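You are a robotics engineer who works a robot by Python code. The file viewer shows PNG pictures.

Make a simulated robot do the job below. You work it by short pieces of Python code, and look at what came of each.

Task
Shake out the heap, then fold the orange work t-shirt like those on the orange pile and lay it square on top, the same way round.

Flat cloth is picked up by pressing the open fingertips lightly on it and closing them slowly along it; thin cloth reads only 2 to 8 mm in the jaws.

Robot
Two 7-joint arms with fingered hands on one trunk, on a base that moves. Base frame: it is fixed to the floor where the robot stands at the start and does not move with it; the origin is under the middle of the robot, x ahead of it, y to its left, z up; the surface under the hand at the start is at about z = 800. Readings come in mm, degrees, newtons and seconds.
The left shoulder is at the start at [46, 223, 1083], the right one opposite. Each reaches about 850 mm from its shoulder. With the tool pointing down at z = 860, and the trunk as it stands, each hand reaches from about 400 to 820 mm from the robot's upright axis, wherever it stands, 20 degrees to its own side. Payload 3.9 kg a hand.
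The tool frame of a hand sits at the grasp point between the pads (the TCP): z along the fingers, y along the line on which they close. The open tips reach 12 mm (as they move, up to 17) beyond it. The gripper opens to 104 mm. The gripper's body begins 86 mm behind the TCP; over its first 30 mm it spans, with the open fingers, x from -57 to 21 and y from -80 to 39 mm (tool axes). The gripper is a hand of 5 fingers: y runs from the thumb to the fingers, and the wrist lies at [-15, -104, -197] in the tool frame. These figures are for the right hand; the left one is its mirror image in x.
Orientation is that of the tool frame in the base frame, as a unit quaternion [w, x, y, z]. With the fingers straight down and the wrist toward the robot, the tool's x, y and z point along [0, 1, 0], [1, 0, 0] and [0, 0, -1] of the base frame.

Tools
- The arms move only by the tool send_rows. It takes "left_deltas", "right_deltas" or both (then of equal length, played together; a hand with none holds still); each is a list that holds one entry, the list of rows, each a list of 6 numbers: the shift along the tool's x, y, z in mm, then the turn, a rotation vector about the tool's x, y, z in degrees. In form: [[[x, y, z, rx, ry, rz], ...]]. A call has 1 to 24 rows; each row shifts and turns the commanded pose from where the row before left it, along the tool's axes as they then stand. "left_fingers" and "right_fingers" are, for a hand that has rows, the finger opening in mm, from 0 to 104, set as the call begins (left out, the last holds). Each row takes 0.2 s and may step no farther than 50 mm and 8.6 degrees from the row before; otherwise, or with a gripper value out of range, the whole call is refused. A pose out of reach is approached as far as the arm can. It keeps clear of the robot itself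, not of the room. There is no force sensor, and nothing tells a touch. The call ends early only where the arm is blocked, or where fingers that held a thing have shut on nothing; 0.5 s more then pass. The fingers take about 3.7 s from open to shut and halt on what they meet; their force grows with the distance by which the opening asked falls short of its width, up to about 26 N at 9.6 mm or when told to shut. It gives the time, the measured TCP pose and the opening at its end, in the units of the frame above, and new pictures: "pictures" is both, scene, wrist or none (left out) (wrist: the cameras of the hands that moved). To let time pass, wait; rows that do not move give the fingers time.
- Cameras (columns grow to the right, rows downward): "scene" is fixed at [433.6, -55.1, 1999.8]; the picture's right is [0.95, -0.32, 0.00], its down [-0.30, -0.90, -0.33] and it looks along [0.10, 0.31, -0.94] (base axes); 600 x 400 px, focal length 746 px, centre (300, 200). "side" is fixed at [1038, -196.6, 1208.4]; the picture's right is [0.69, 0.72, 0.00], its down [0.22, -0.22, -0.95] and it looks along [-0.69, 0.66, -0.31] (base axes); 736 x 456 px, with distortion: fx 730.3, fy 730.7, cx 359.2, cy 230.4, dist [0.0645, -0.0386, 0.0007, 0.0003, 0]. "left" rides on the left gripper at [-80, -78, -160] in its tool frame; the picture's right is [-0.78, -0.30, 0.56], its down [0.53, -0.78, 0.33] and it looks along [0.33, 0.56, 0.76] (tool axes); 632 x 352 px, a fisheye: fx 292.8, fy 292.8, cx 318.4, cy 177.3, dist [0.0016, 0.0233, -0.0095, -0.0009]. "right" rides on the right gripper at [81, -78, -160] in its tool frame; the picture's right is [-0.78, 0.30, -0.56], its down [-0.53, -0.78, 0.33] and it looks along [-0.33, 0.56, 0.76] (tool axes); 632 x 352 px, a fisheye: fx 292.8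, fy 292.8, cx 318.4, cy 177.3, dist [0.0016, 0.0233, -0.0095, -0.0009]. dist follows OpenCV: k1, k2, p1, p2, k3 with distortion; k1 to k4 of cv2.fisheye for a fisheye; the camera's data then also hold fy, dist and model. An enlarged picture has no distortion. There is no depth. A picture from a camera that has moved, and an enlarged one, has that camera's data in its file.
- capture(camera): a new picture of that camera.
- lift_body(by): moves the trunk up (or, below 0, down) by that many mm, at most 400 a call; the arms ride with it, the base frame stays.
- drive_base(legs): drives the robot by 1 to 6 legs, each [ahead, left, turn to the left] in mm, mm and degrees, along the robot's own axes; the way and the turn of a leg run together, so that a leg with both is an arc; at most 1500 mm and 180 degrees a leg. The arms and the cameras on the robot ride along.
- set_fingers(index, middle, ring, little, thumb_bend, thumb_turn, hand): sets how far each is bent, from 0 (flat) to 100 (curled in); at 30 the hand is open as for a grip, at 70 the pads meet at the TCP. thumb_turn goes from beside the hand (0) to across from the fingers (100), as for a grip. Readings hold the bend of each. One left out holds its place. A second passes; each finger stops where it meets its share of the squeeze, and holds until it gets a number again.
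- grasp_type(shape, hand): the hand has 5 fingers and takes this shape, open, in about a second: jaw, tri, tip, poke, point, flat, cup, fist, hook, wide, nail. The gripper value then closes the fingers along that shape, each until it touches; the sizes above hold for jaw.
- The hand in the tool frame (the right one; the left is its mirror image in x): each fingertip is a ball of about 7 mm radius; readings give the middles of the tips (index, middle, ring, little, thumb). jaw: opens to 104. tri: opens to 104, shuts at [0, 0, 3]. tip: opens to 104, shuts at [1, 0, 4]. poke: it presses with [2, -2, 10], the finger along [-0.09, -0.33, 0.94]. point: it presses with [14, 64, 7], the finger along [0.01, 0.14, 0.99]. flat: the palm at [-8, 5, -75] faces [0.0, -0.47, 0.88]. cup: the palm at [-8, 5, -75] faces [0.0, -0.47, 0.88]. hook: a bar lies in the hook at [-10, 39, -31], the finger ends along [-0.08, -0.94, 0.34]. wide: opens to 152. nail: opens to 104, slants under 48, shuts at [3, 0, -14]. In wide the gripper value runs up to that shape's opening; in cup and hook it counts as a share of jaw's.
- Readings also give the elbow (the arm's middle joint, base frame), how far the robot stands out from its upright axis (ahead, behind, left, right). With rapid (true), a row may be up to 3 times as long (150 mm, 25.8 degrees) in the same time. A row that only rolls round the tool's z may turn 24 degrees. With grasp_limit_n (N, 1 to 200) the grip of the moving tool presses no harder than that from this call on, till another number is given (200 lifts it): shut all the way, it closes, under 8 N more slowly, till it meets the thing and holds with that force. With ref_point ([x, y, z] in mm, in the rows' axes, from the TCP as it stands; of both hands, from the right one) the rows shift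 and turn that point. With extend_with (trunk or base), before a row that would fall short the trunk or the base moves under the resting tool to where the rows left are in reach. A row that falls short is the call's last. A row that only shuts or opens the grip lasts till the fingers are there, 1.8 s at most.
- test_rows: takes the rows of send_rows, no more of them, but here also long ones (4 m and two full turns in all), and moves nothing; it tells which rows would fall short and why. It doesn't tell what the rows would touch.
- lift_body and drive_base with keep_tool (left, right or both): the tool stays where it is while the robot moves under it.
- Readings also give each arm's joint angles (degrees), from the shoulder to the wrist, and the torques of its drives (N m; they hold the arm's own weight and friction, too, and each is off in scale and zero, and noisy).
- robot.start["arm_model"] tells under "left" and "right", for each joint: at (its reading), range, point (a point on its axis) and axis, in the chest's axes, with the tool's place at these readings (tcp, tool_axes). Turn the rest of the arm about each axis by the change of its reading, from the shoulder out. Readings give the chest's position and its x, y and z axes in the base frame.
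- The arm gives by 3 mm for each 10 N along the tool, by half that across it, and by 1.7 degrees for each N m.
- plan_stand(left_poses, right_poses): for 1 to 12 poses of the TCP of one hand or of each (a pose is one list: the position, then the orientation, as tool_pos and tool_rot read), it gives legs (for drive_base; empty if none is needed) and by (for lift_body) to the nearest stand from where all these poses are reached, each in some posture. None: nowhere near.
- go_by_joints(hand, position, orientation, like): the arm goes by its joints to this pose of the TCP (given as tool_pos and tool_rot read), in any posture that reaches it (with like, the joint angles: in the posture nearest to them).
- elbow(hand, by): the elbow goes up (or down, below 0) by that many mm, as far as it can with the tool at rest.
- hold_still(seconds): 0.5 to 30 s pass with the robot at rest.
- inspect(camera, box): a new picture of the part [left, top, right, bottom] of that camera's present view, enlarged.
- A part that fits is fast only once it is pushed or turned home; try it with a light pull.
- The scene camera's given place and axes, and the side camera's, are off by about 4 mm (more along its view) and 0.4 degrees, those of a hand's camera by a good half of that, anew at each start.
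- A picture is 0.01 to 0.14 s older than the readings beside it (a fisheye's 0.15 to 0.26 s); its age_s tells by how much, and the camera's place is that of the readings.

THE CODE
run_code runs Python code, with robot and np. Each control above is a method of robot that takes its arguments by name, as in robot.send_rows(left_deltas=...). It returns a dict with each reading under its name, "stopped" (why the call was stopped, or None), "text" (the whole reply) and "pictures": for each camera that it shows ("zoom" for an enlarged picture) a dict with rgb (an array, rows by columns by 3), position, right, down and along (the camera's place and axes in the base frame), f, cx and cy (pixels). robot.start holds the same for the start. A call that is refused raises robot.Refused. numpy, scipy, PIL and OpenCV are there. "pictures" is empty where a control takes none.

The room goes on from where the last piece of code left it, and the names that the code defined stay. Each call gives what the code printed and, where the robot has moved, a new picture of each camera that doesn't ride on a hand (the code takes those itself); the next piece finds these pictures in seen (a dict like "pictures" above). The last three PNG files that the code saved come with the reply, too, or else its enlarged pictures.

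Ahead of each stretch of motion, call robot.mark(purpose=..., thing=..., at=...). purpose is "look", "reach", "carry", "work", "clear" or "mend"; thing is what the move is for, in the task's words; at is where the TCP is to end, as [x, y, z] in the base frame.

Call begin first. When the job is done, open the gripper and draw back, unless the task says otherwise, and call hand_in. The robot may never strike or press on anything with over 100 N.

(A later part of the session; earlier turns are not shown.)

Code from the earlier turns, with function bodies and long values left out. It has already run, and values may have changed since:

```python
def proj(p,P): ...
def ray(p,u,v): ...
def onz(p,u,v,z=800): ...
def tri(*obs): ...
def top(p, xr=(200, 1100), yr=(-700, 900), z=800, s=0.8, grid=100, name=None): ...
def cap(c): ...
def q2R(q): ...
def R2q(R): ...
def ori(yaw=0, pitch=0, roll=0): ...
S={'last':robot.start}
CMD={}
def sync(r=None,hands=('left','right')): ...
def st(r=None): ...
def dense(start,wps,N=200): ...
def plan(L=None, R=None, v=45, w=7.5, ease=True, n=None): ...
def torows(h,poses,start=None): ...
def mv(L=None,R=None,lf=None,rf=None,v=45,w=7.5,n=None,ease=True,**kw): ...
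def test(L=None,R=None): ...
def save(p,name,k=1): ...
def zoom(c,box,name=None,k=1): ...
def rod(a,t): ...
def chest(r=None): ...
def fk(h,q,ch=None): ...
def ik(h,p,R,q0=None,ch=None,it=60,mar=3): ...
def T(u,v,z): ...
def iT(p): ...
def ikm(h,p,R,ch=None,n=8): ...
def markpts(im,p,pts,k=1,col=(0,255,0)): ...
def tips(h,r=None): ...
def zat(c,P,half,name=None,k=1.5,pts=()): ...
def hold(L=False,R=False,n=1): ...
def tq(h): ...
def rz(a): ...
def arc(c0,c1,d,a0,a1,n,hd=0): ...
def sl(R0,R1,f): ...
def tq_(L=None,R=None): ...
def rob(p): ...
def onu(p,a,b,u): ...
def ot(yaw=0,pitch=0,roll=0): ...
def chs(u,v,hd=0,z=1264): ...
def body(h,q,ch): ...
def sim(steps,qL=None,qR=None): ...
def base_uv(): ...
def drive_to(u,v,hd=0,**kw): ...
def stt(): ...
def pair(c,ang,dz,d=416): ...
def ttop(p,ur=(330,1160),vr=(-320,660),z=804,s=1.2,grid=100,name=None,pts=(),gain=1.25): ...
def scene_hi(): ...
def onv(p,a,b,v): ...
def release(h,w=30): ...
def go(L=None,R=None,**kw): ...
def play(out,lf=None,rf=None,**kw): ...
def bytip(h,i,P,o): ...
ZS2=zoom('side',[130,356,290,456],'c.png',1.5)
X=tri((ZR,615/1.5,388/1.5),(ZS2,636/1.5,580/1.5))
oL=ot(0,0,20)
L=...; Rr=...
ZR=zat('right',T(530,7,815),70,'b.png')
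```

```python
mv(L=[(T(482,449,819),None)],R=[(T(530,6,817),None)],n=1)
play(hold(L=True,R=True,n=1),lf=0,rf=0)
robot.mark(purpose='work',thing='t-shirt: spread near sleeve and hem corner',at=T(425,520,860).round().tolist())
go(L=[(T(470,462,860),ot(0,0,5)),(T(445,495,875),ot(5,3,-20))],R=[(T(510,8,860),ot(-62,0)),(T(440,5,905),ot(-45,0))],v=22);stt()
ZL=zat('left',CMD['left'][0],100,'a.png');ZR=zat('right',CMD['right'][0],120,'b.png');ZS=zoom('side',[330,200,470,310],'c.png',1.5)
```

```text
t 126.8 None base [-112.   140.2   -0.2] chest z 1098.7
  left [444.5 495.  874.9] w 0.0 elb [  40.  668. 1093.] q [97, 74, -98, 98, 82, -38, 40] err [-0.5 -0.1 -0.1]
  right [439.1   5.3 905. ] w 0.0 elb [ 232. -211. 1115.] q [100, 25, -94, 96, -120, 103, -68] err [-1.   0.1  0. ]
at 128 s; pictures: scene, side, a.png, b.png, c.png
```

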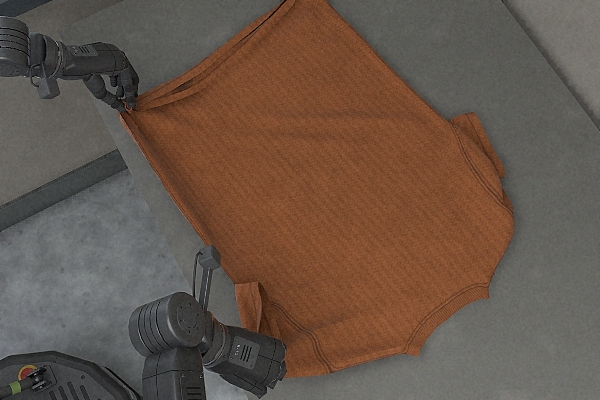

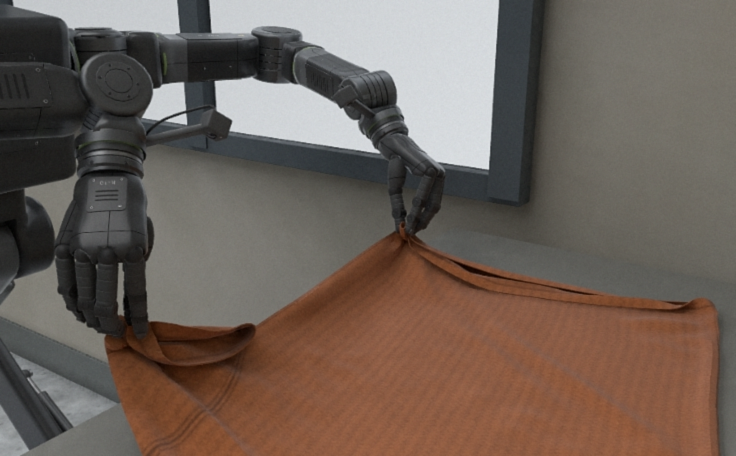

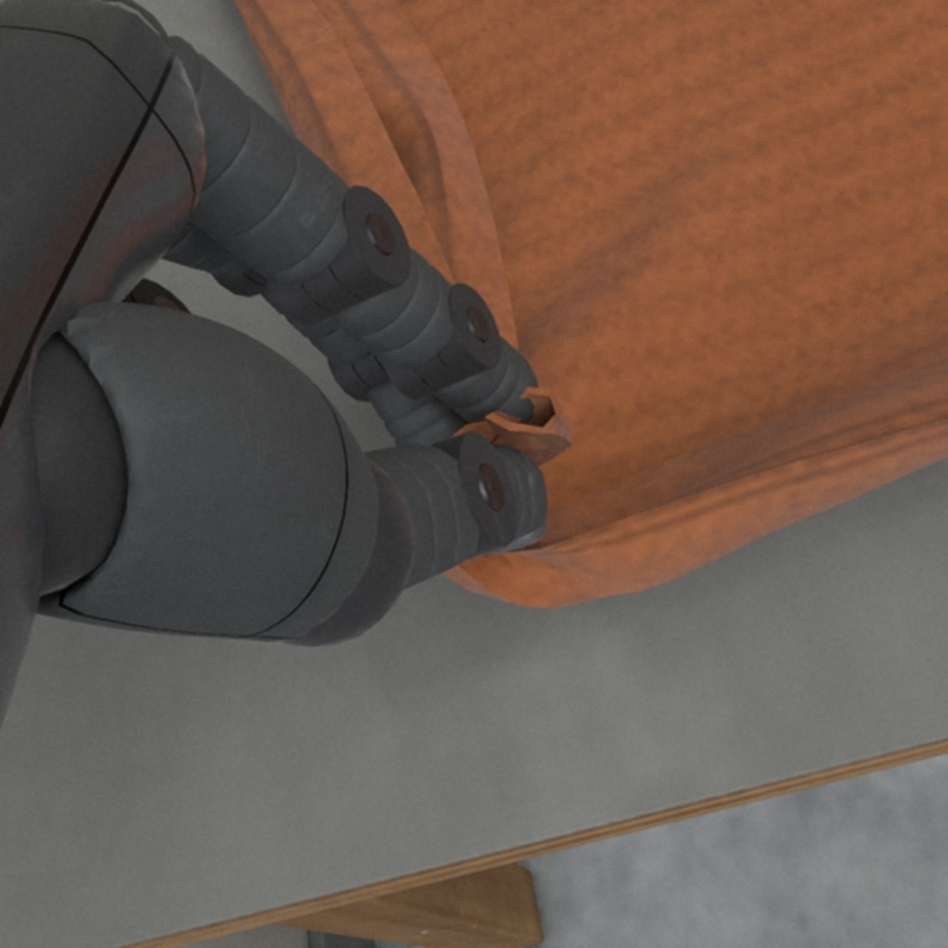

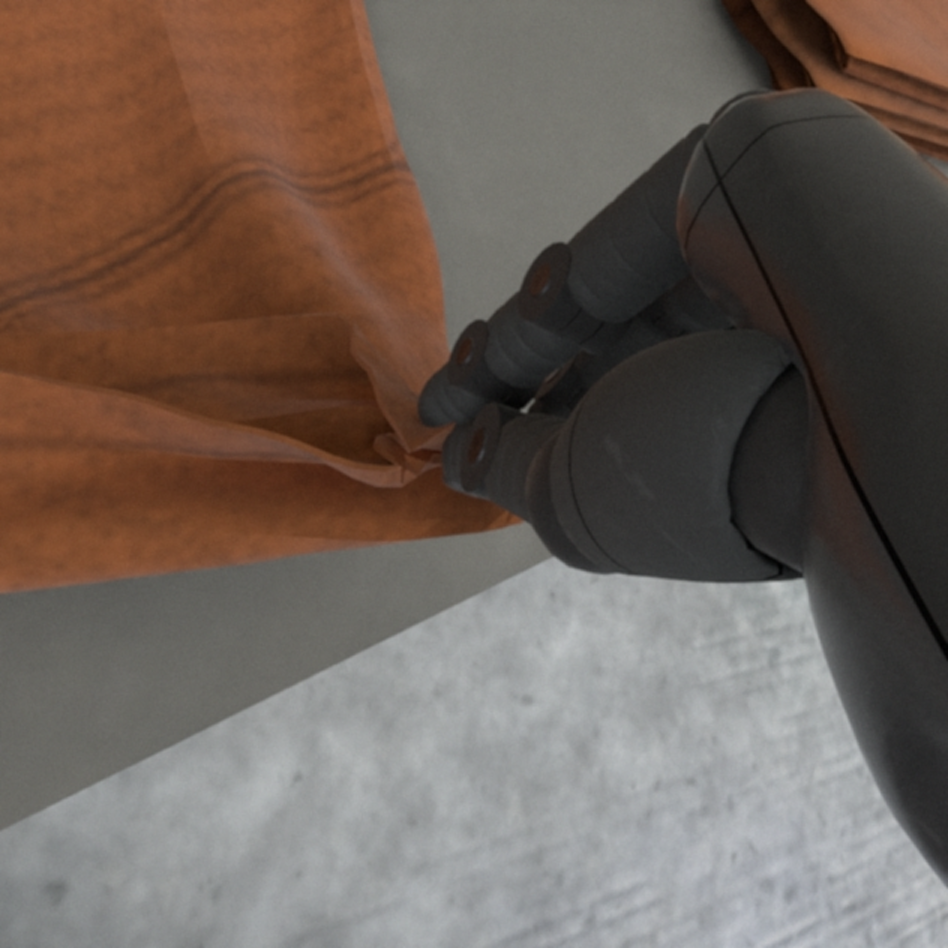

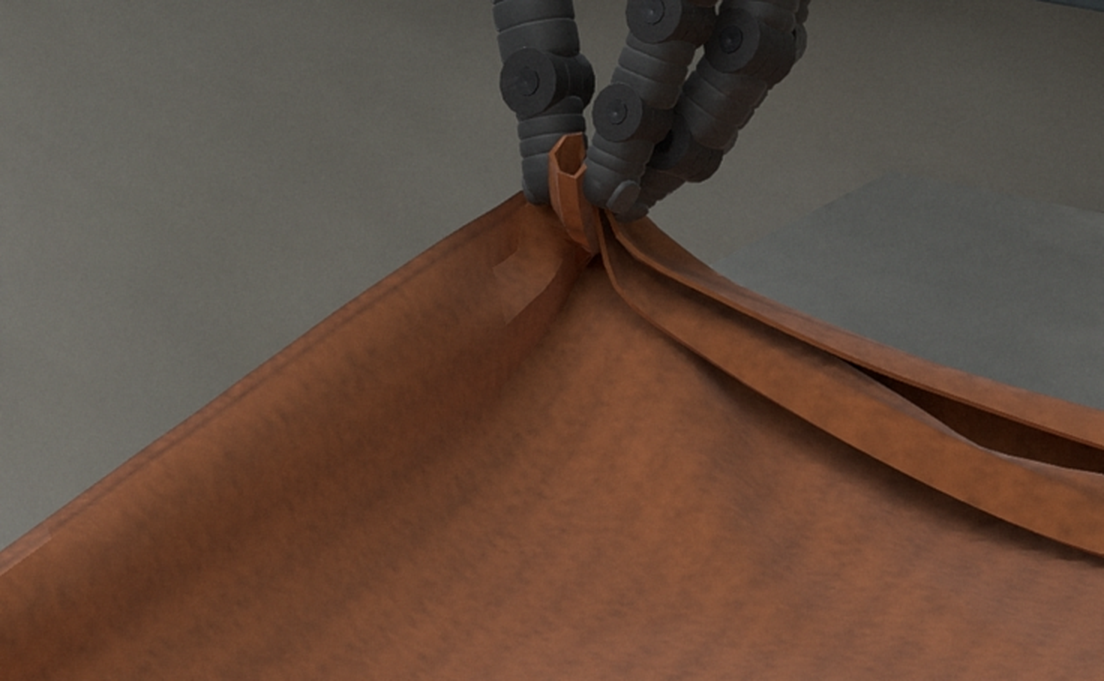

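```python
go(L=[(T(420,500,850),ot(8,5,-32)),(T(405,497,845),ot(10,5,-38))],R=[(T(365,5,865),ot(-30,0)),(T(290,0,850),ot(-12,0))],v=20);stt()
ttop(scene_hi(),ur=(230,1100),vr=(-200,760),name='a.png');zat('left',CMD['left'][0],100,'b.png');save(cap('right'),'c.png',1.6)
```

```text
t 130.2 None base [-112.   140.2   -0.2] chest z 1098.7
  left [404.3 497.4 845.1] w 0.0 elb [ -13.  681. 1083.] q [87, 84, -100, 103, 95, -18, 37] err [-0.7  0.3  0.1]
  right [289.4   1.  850.4] w 0.0 elb [ 184. -295. 1090.] q [96, 42, -101, 136, -133, 93, -73] err [-0.8  0.9  0.4]
at 130 s; pictures: scene, side, a.png, b.png, c.png
```

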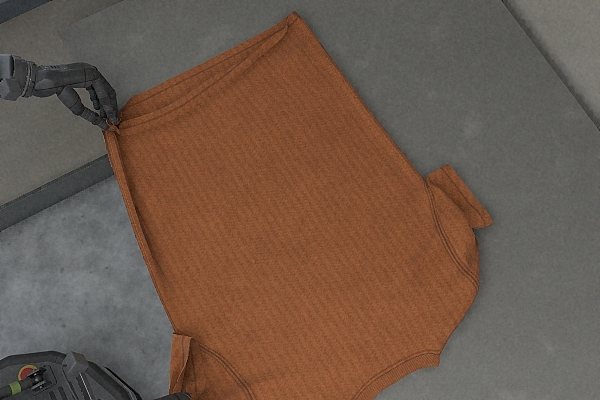

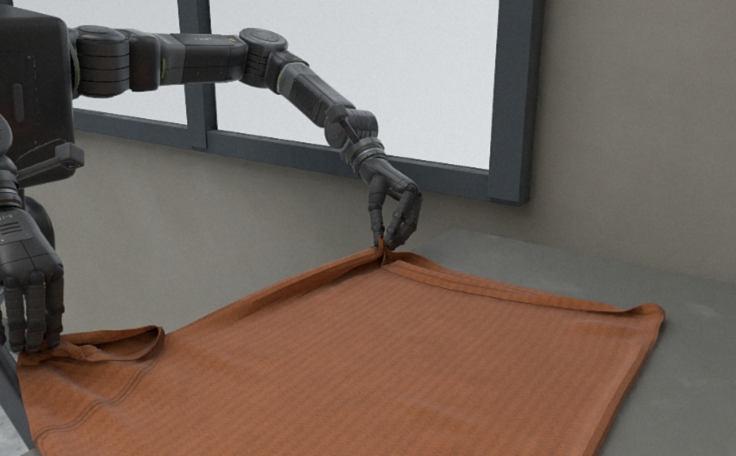

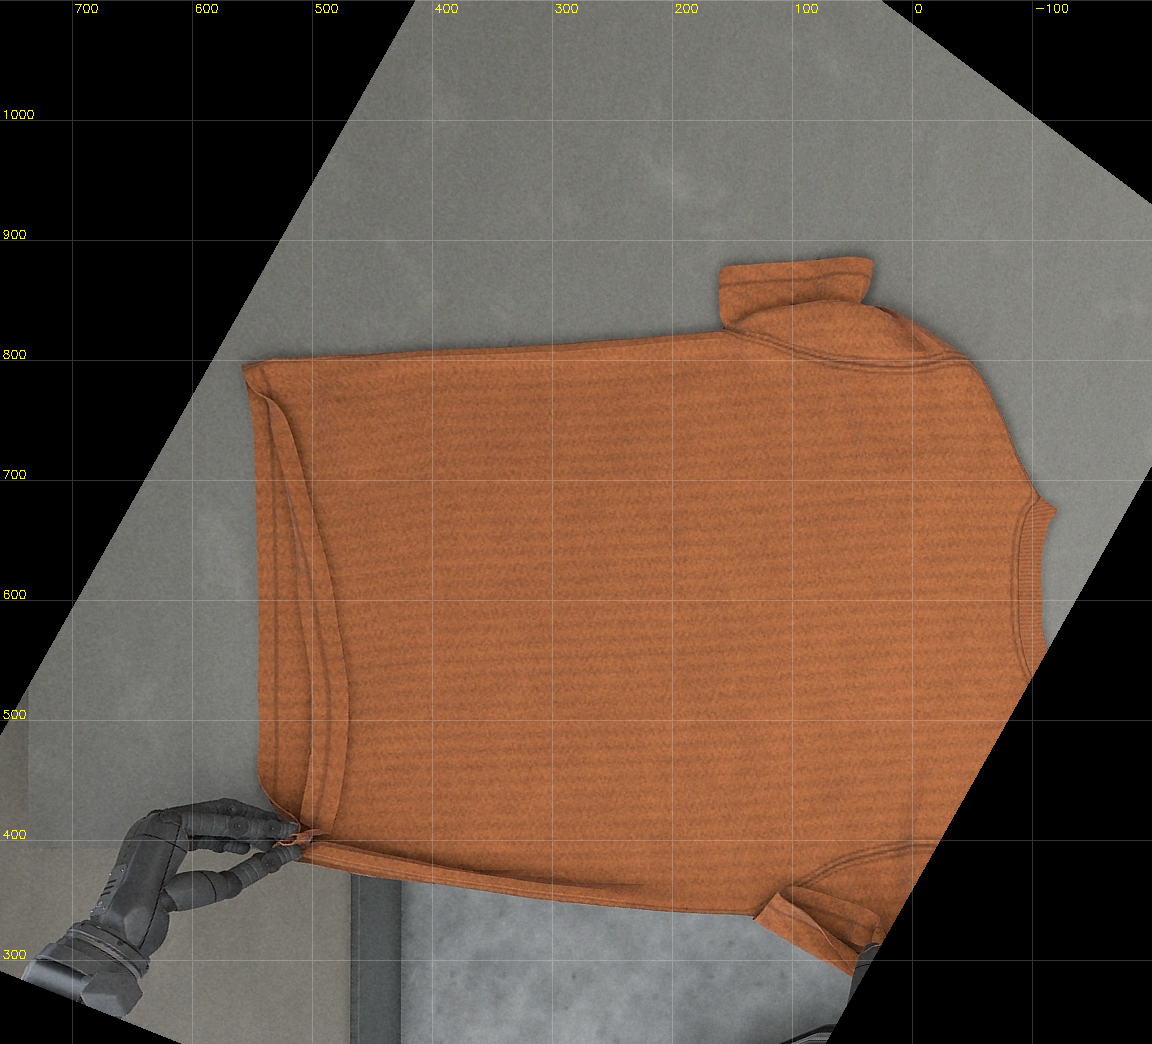

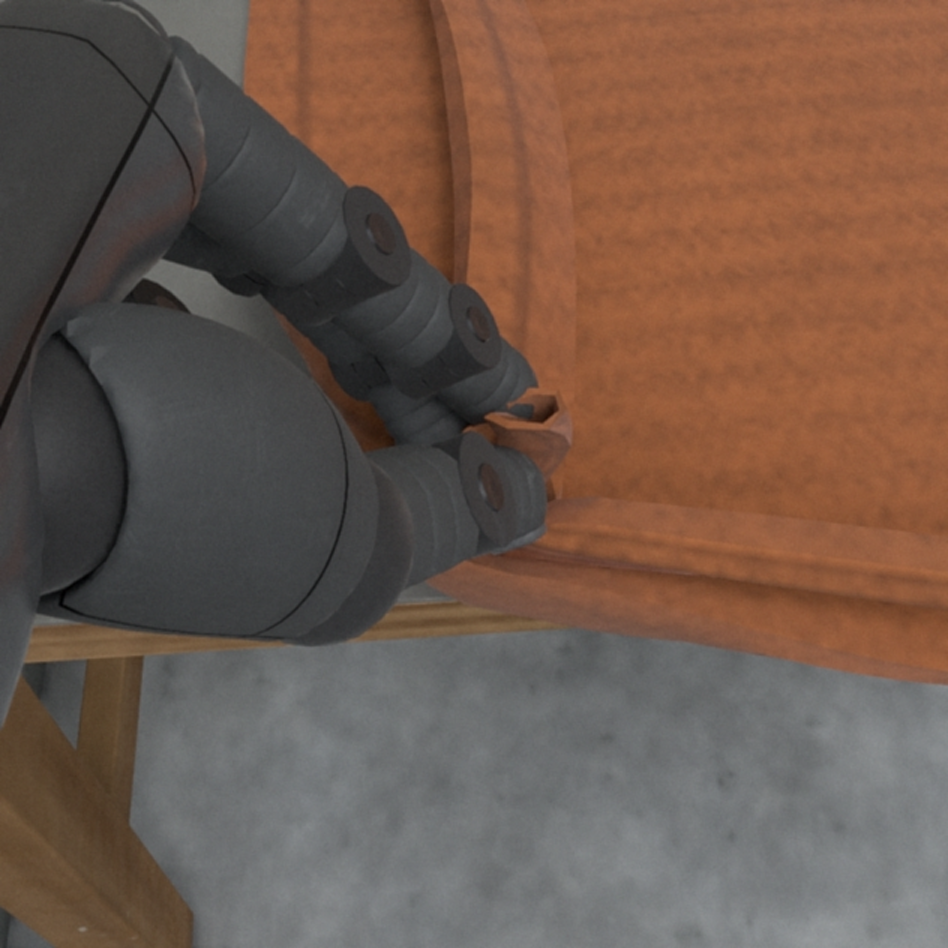

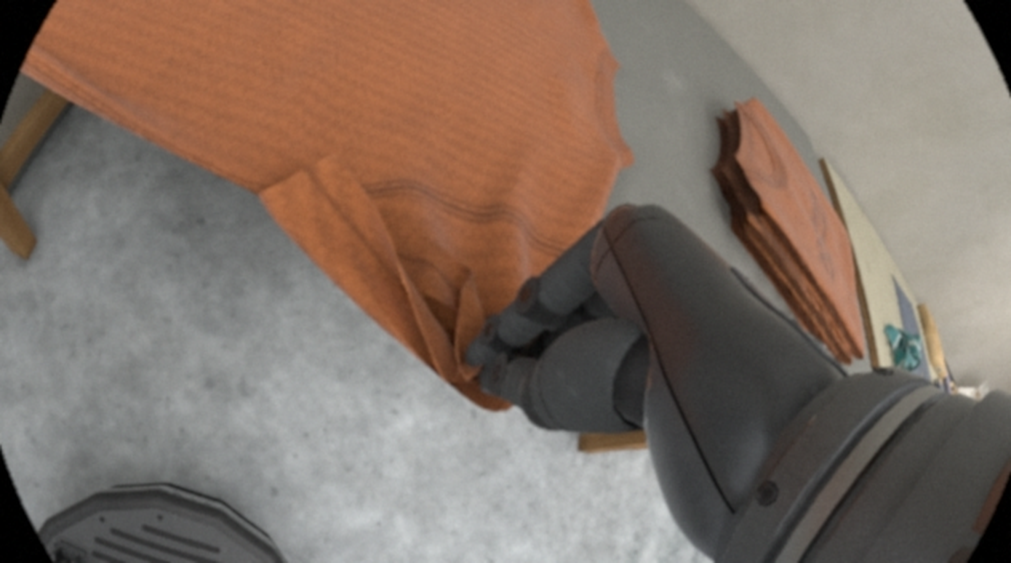

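```python
robot.mark(purpose='clear',thing='t-shirt: near hem corner',at=T(380,530,880).round().tolist())
mv(L=[(T(395,502,842),None)],n=1)
release('left',36);stt()
ttop(scene_hi(),ur=(230,1100),vr=(-200,760),name='a.png');zat('left',CMD['left'][0],100,'b.png');ZS=zoom('side',[320,200,480,320],'c.png',1.5)
```

```text
t 132.0 None base [-112.   140.2   -0.2] chest z 1098.7
  left [394.  501.9 842.4] w 36.7 elb [ -23.  683. 1084.] q [86, 86, -100, 104, 96, -17, 35] err [-1.  -0.2  0.4]
  right [2.894e+02 8.000e-01 8.504e+02] w 0.0 elb [ 184. -295. 1091.] q [96, 42, -101, 136, -133, 93, -73] err [-0.8  0.7  0.4]
at 134 s; pictures: scene, side, a.png, b.png, c.png
```

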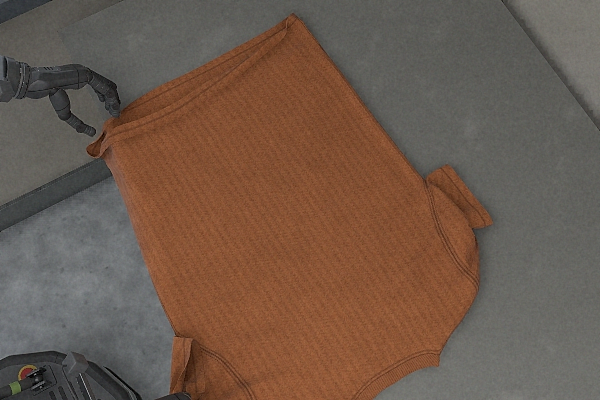

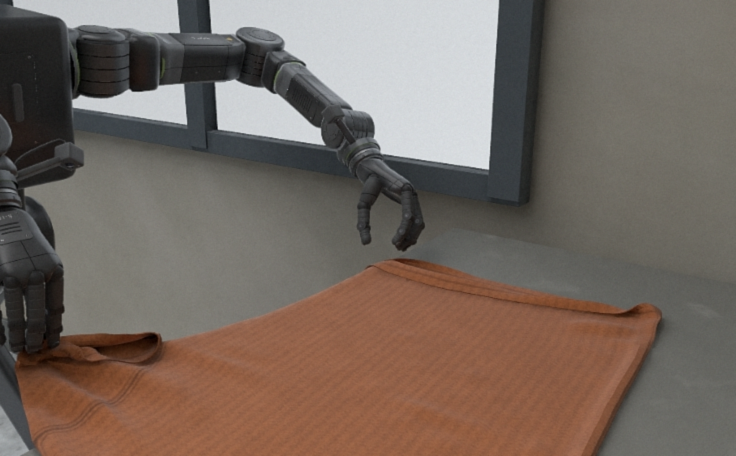

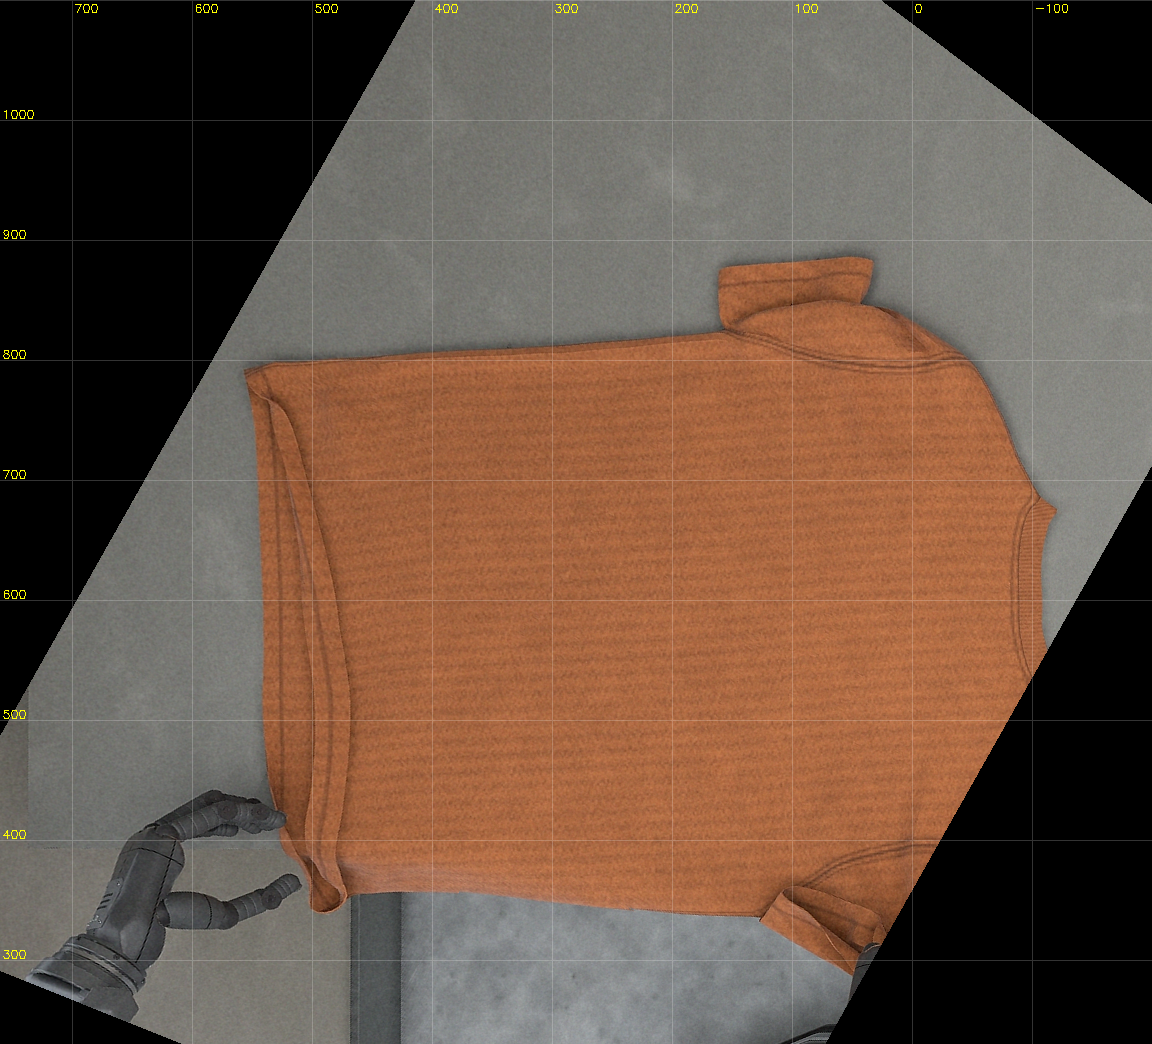

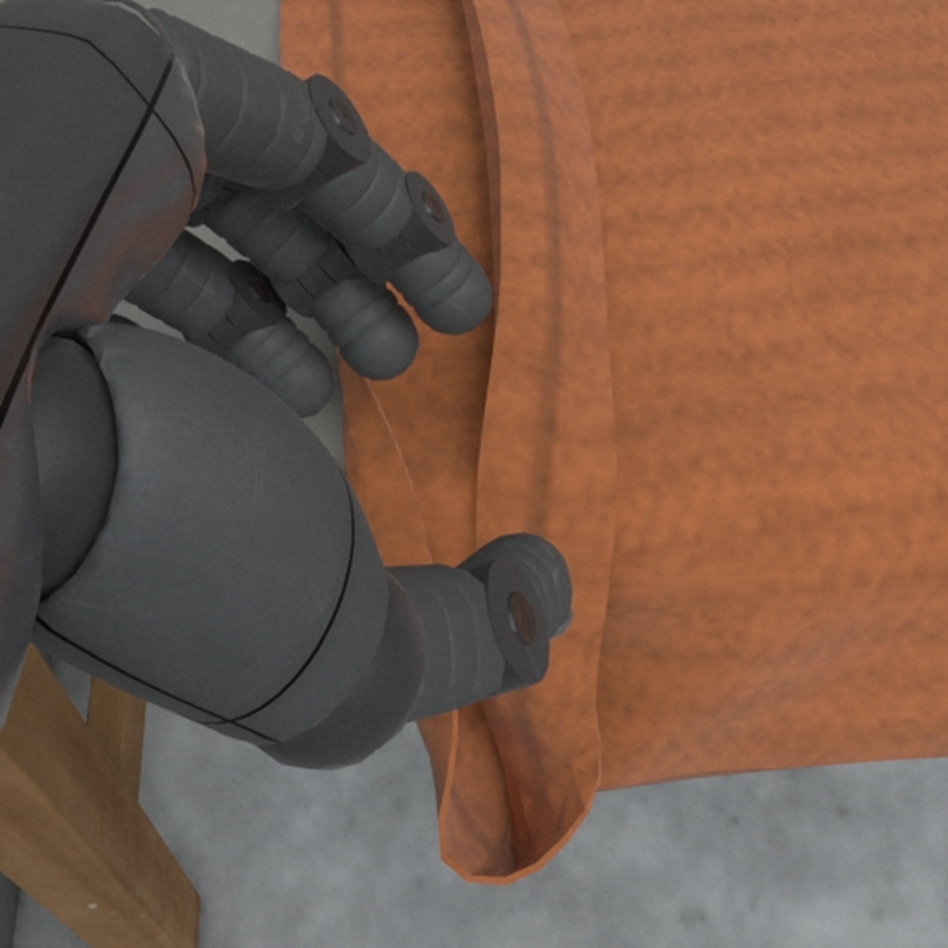

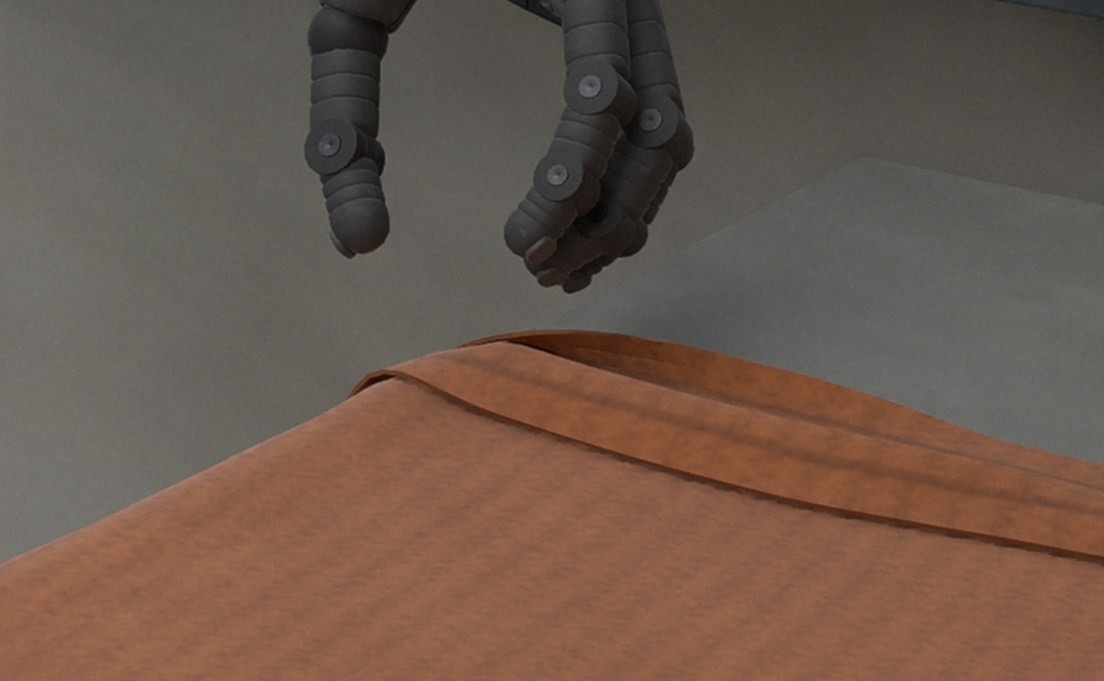

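```python
robot.mark(purpose='work',thing='t-shirt: smooth the hem',at=T(530,570,818).round().tolist())
go(L=[(T(430,480,880),ot(5,3,-15)),(T(530,435,850),ot(5,0,0))],lf=70,v=30)
tp=tips('left');print(S['last']['left_gripper_width'],[iT(t) for t in tp])
```

```text
68.8 [array([572.3, 432. , 846.2]), array([570.8, 449.4, 846. ]), array([570.4, 466.1, 850.5]), array([570.1, 481.6, 863.1]), array([486.9, 430.6, 847.6])]
at 136 s; pictures: scene, side
```

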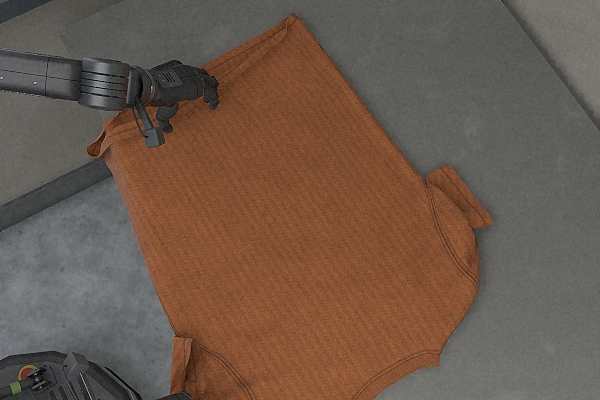

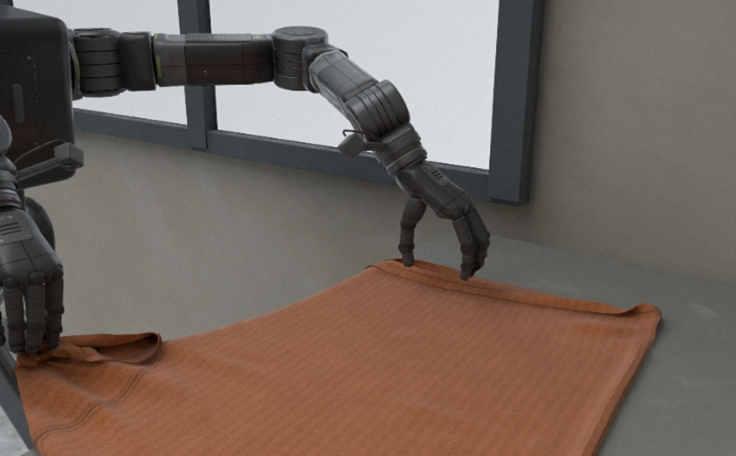

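```python
o=ot(5,1,0)
go(L=[(T(530,438,822),o),(T(530,448,815),None),(T(530,572,815),None)],v=[20,12,18]);stt()
ttop(scene_hi(),ur=(230,1100),vr=(-200,760),name='a.png');zat('left',T(530,520,805),130,'b.png')
```

```text
t 139.0 None base [-112.   140.2   -0.2] chest z 1098.2
  left [528.7 571.6 815.5] w 68.4 elb [ 127.  621. 1082.] q [94, 57, -102, 70, 77, -41, 27] err [-1.2 -0.6  0.5]
  right [289.5   0.9 850.4] w 0.0 elb [ 184. -295. 1090.] q [96, 42, -101, 136, -133, 93, -73] err [-0.7  0.8  0.4]
at 140 s; pictures: scene, side, a.png, b.png
```

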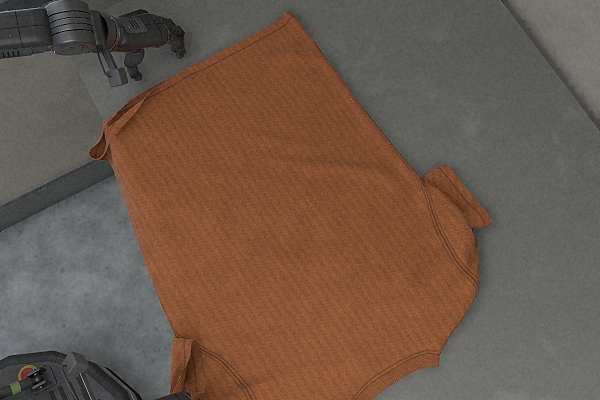

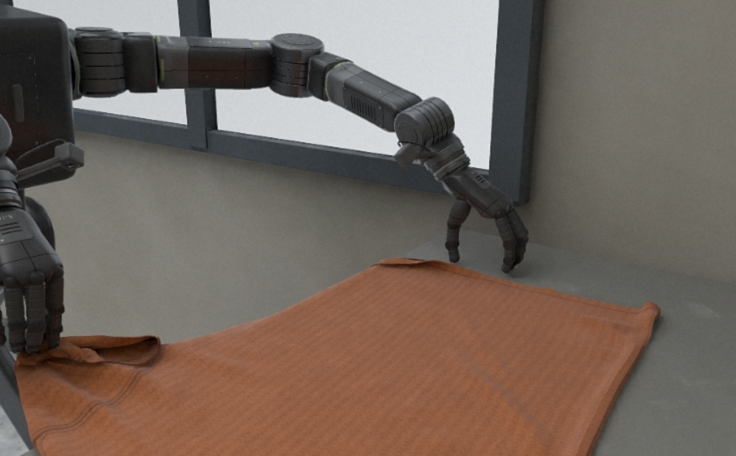

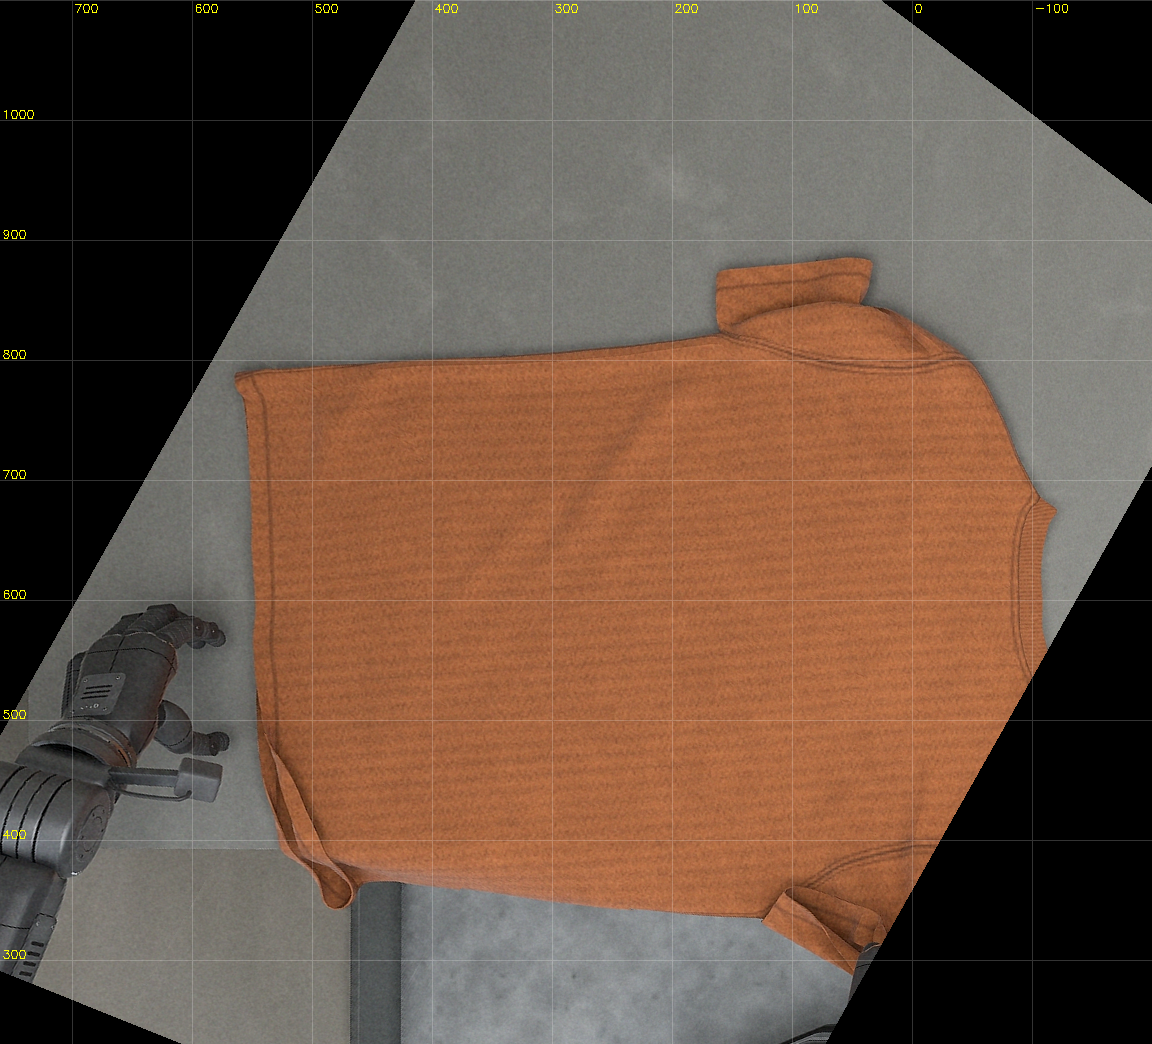

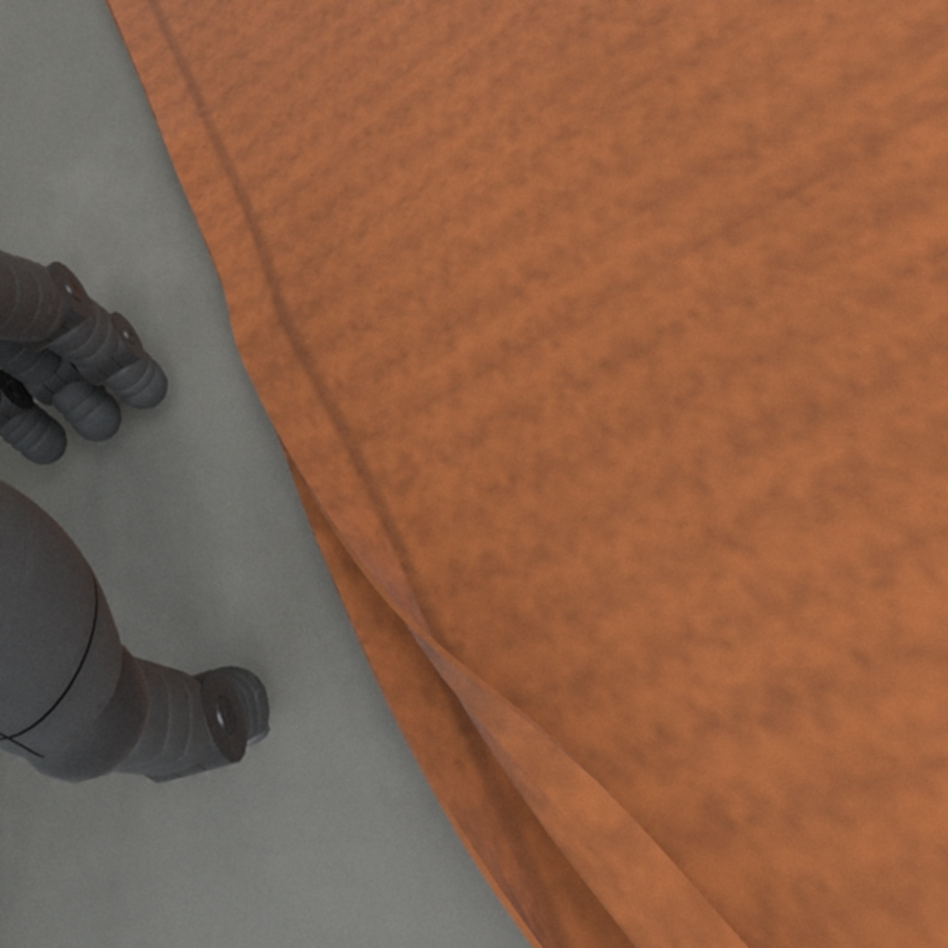

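```python
robot.mark(purpose='reach',thing='t-shirt: near hem corner',at=T(355,480,860).round().tolist())
go(L=[(T(480,560,865),None),(T(360,485,865),ot(0,15,5))],lf=36,v=35);stt()
ZL=zat('left',T(355,480,800),75,'a.png');ZC=zat('scene',T(360,485,800),34,'b.png',k=1.6)
```

```text
t 142.3 None base [-112.   140.2   -0.2] chest z 1099.8
  left [358.8 485.  865.7] w 35.3 elb [ -16.  682. 1090.] q [94, 84, -102, 129, 31, -52, 66] err [-1.1 -0.2  0.7]
  right [2.895e+02 8.000e-01 8.504e+02] w 0.0 elb [ 184. -294. 1091.] q [96, 42, -101, 136, -134, 93, -73] err [-0.7  0.7  0.4]
at 142 s; pictures: scene, side, a.png, b.png
```

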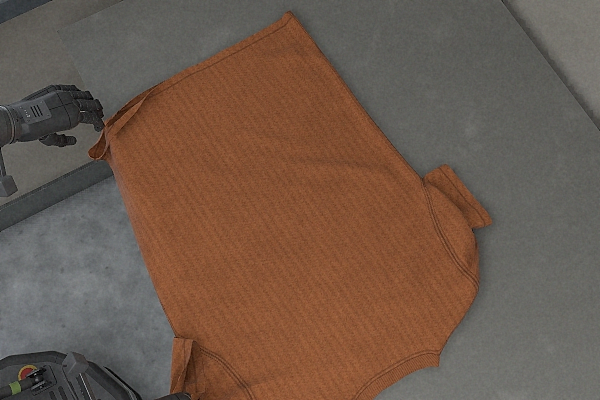

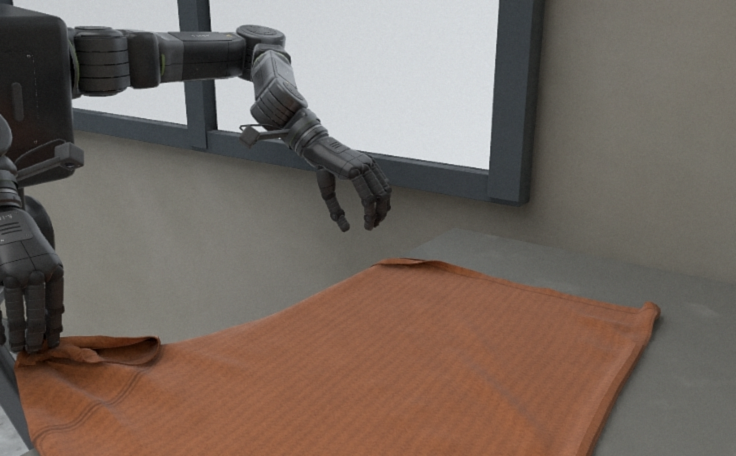

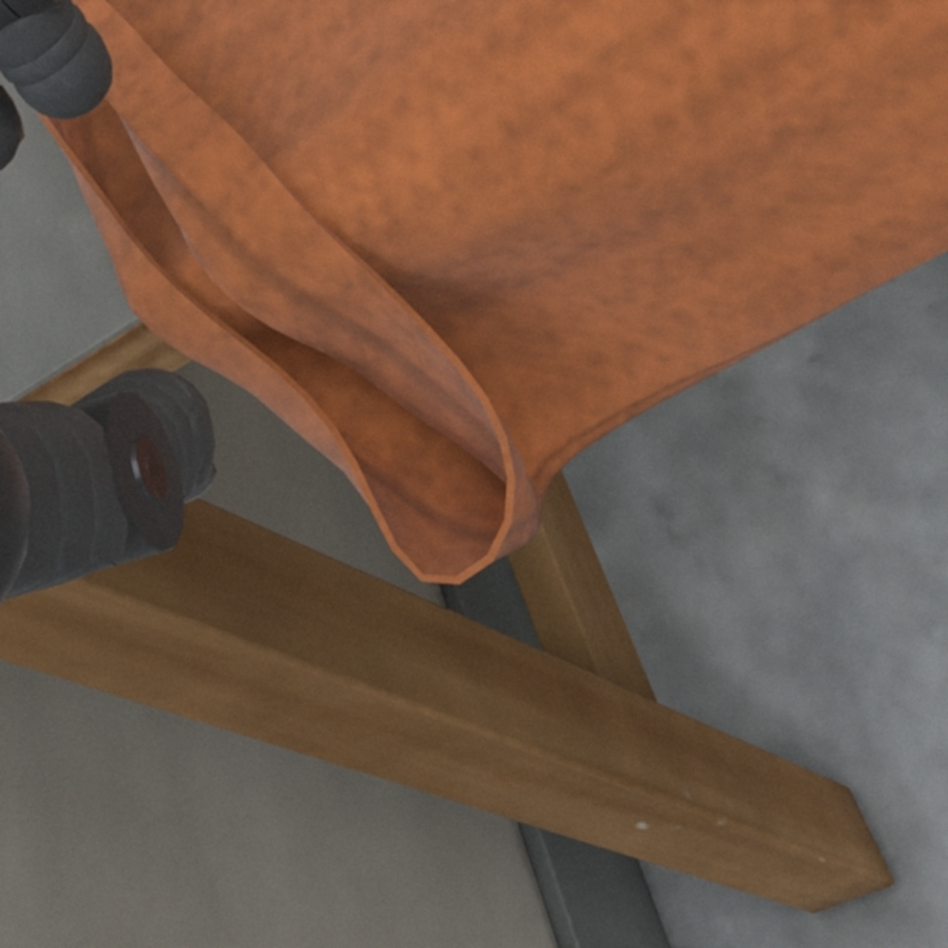

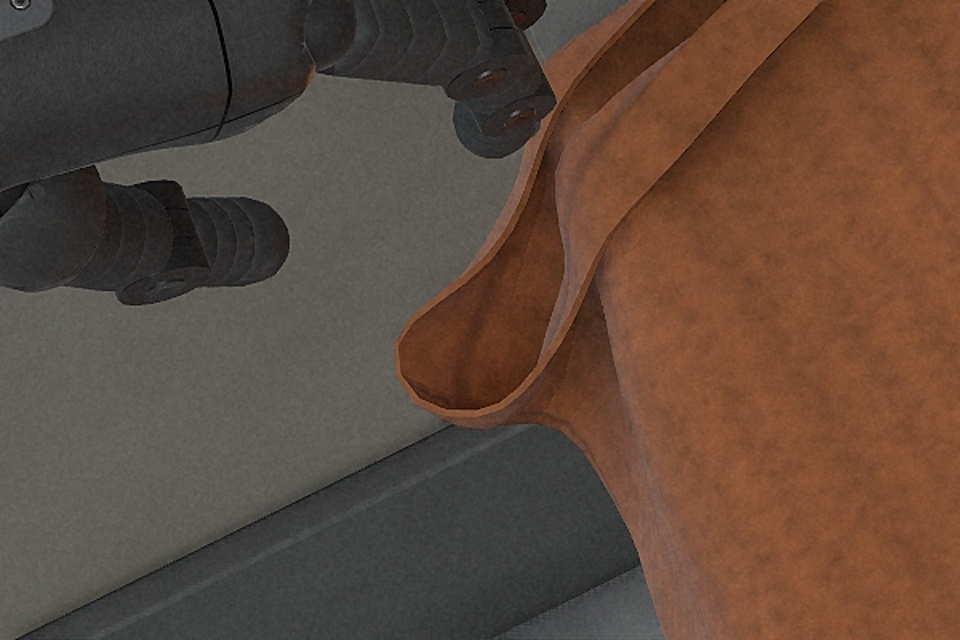

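```python
rim=np.array([(600,55),(560,110),(535,165),(505,230),(465,278),(410,320),(398,350),(405,385),(440,412),(480,412),(520,390),(560,335),(590,270),(620,220),(700,135)])/1.6
rimd=np.concatenate([np.linspace(rim[i],rim[i+1],10,endpoint=False) for i in range(len(rim)-1)])
for l,rg in [((130,275),(0,30)),((260,355),(10,50)),((345,465),(20,60)),((395,550),(40,70)),((440,580),(50,85)),((497,545),(70,100)),((510,480),(85,115)),((480,385),(100,130)),((350,245),(110,140))]:
    res=[tri((ZL,l[0]/1.5,l[1]/1.5),(ZC,*s)) for s in rimd[rg[0]:rg[1]]]
    i=int(np.argmin([r[1][0] for r in res]));print(l,(rimd[rg[0]+i]*1.6).round(),iT(res[i][0]),res[i][1])
X=tri((ZL,545/1.5,480/1.5),(ZC,550/1.6,425/1.6));print('seam',iT(X[0]),X[1])
```

```text
(130, 275) [600.  55.] [401.9 520.9 806.2] [0.3, 0.3]
(260, 355) [517. 204.] [375.7 501.8 803.1] [0.2, 0.2]
(345, 465) [454. 286.] [358.  498.5 791.7] [0.0, 0.0]
(395, 550) [405. 332.] [345.9 498.5 784.3] [0.0, 0.0]
(440, 580) [401. 364.] [342.  496.5 777. ] [0.1, 0.1]
(497, 545) [436. 409.] [343.9 486.4 774.3] [0.1, 0.1]
(510, 480) [480. 412.] [350.9 480.  776.9] [0.4, 0.4]
(480, 385) [520. 390.] [359.9 473.9 789.7] [0.4, 0.4]
(350, 245) [581. 290.] [379.  476.7 810.3] [0.1, 0.1]
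seam [360.2 483.7 752.3] [0.1, 0.1]
at 142 s; pictures: none, as the robot has not moved
```

```python
o=ot(0,37,-12);G=T(349,488,767);az=o.apply([0,0,1])
L=[(G-az*55,o),(G,None)]
sim([(chest(),a,CMD['right']) for a in L])
go(L=L,v=[25,14],lf=24);stt()
ZL=zat('left',G,70,'a.png');ZC=zat('scene',T(360,485,800),34,'b.png',k=1.6)
```

```text
L [80, 93, -120, 126, -50, -42, 140] 0 R [96, 41, -101, 135, -134, 93, -73] 0 gap 322 maxv 745
Traceback (most recent call last):
  File "code67", line 4, in <module>
    sim([(chest(),a,CMD['right']) for a in L])
    ~~~^^^^^^^^^^^^^^^^^^^^^^^^^^^^^^^^^^^^^^^
  File "code31", line 16, in sim
    for f in np.linspace(.125,1,8): q[h],e[h]=ik(h,x+(pp[0]-x)*f,sl(R0,pp[1],f),q[h],ch,it=25)
                                                                 ~~^^^^^^^^^^^^
  File "code26", line 9, in sl
    def sl(R0,R1,f): return R0*Rot.from_rotvec((R0.inv()*R1).as_rotvec()*f)
                                                ~~~~~~~~^~~
IndexError: Index out of bounds (axis 0)
at 142 s; pictures: none, as the robot has not moved
```

```python
o=ot(-8,35,-12);az=o.apply([0,0,1]);L=[(G-az*55,o),(G,o)]
go(L=L,v=[25,14],lf=24);stt()
ZL=zat('left',G,70,'a.png');ZC=zat('scene',T(360,485,800),34,'b.png',k=1.6)
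```

```text
t 144.6 None base [-112.   140.2   -0.2] chest z 1098.9
  left [348.1 487.2 766.6] w 24.5 elb [ -22.  682. 1070.] q [79, 84, -120, 115, -60, -35, 152] err [-0.8 -0.9 -0.4]
  right [289.3   0.9 850.5] w 0.0 elb [ 184. -294. 1091.] q [96, 42, -101, 136, -133, 93, -73] err [-0.9  0.8  0.5]
at 145 s; pictures: scene, side, a.png, b.png
```

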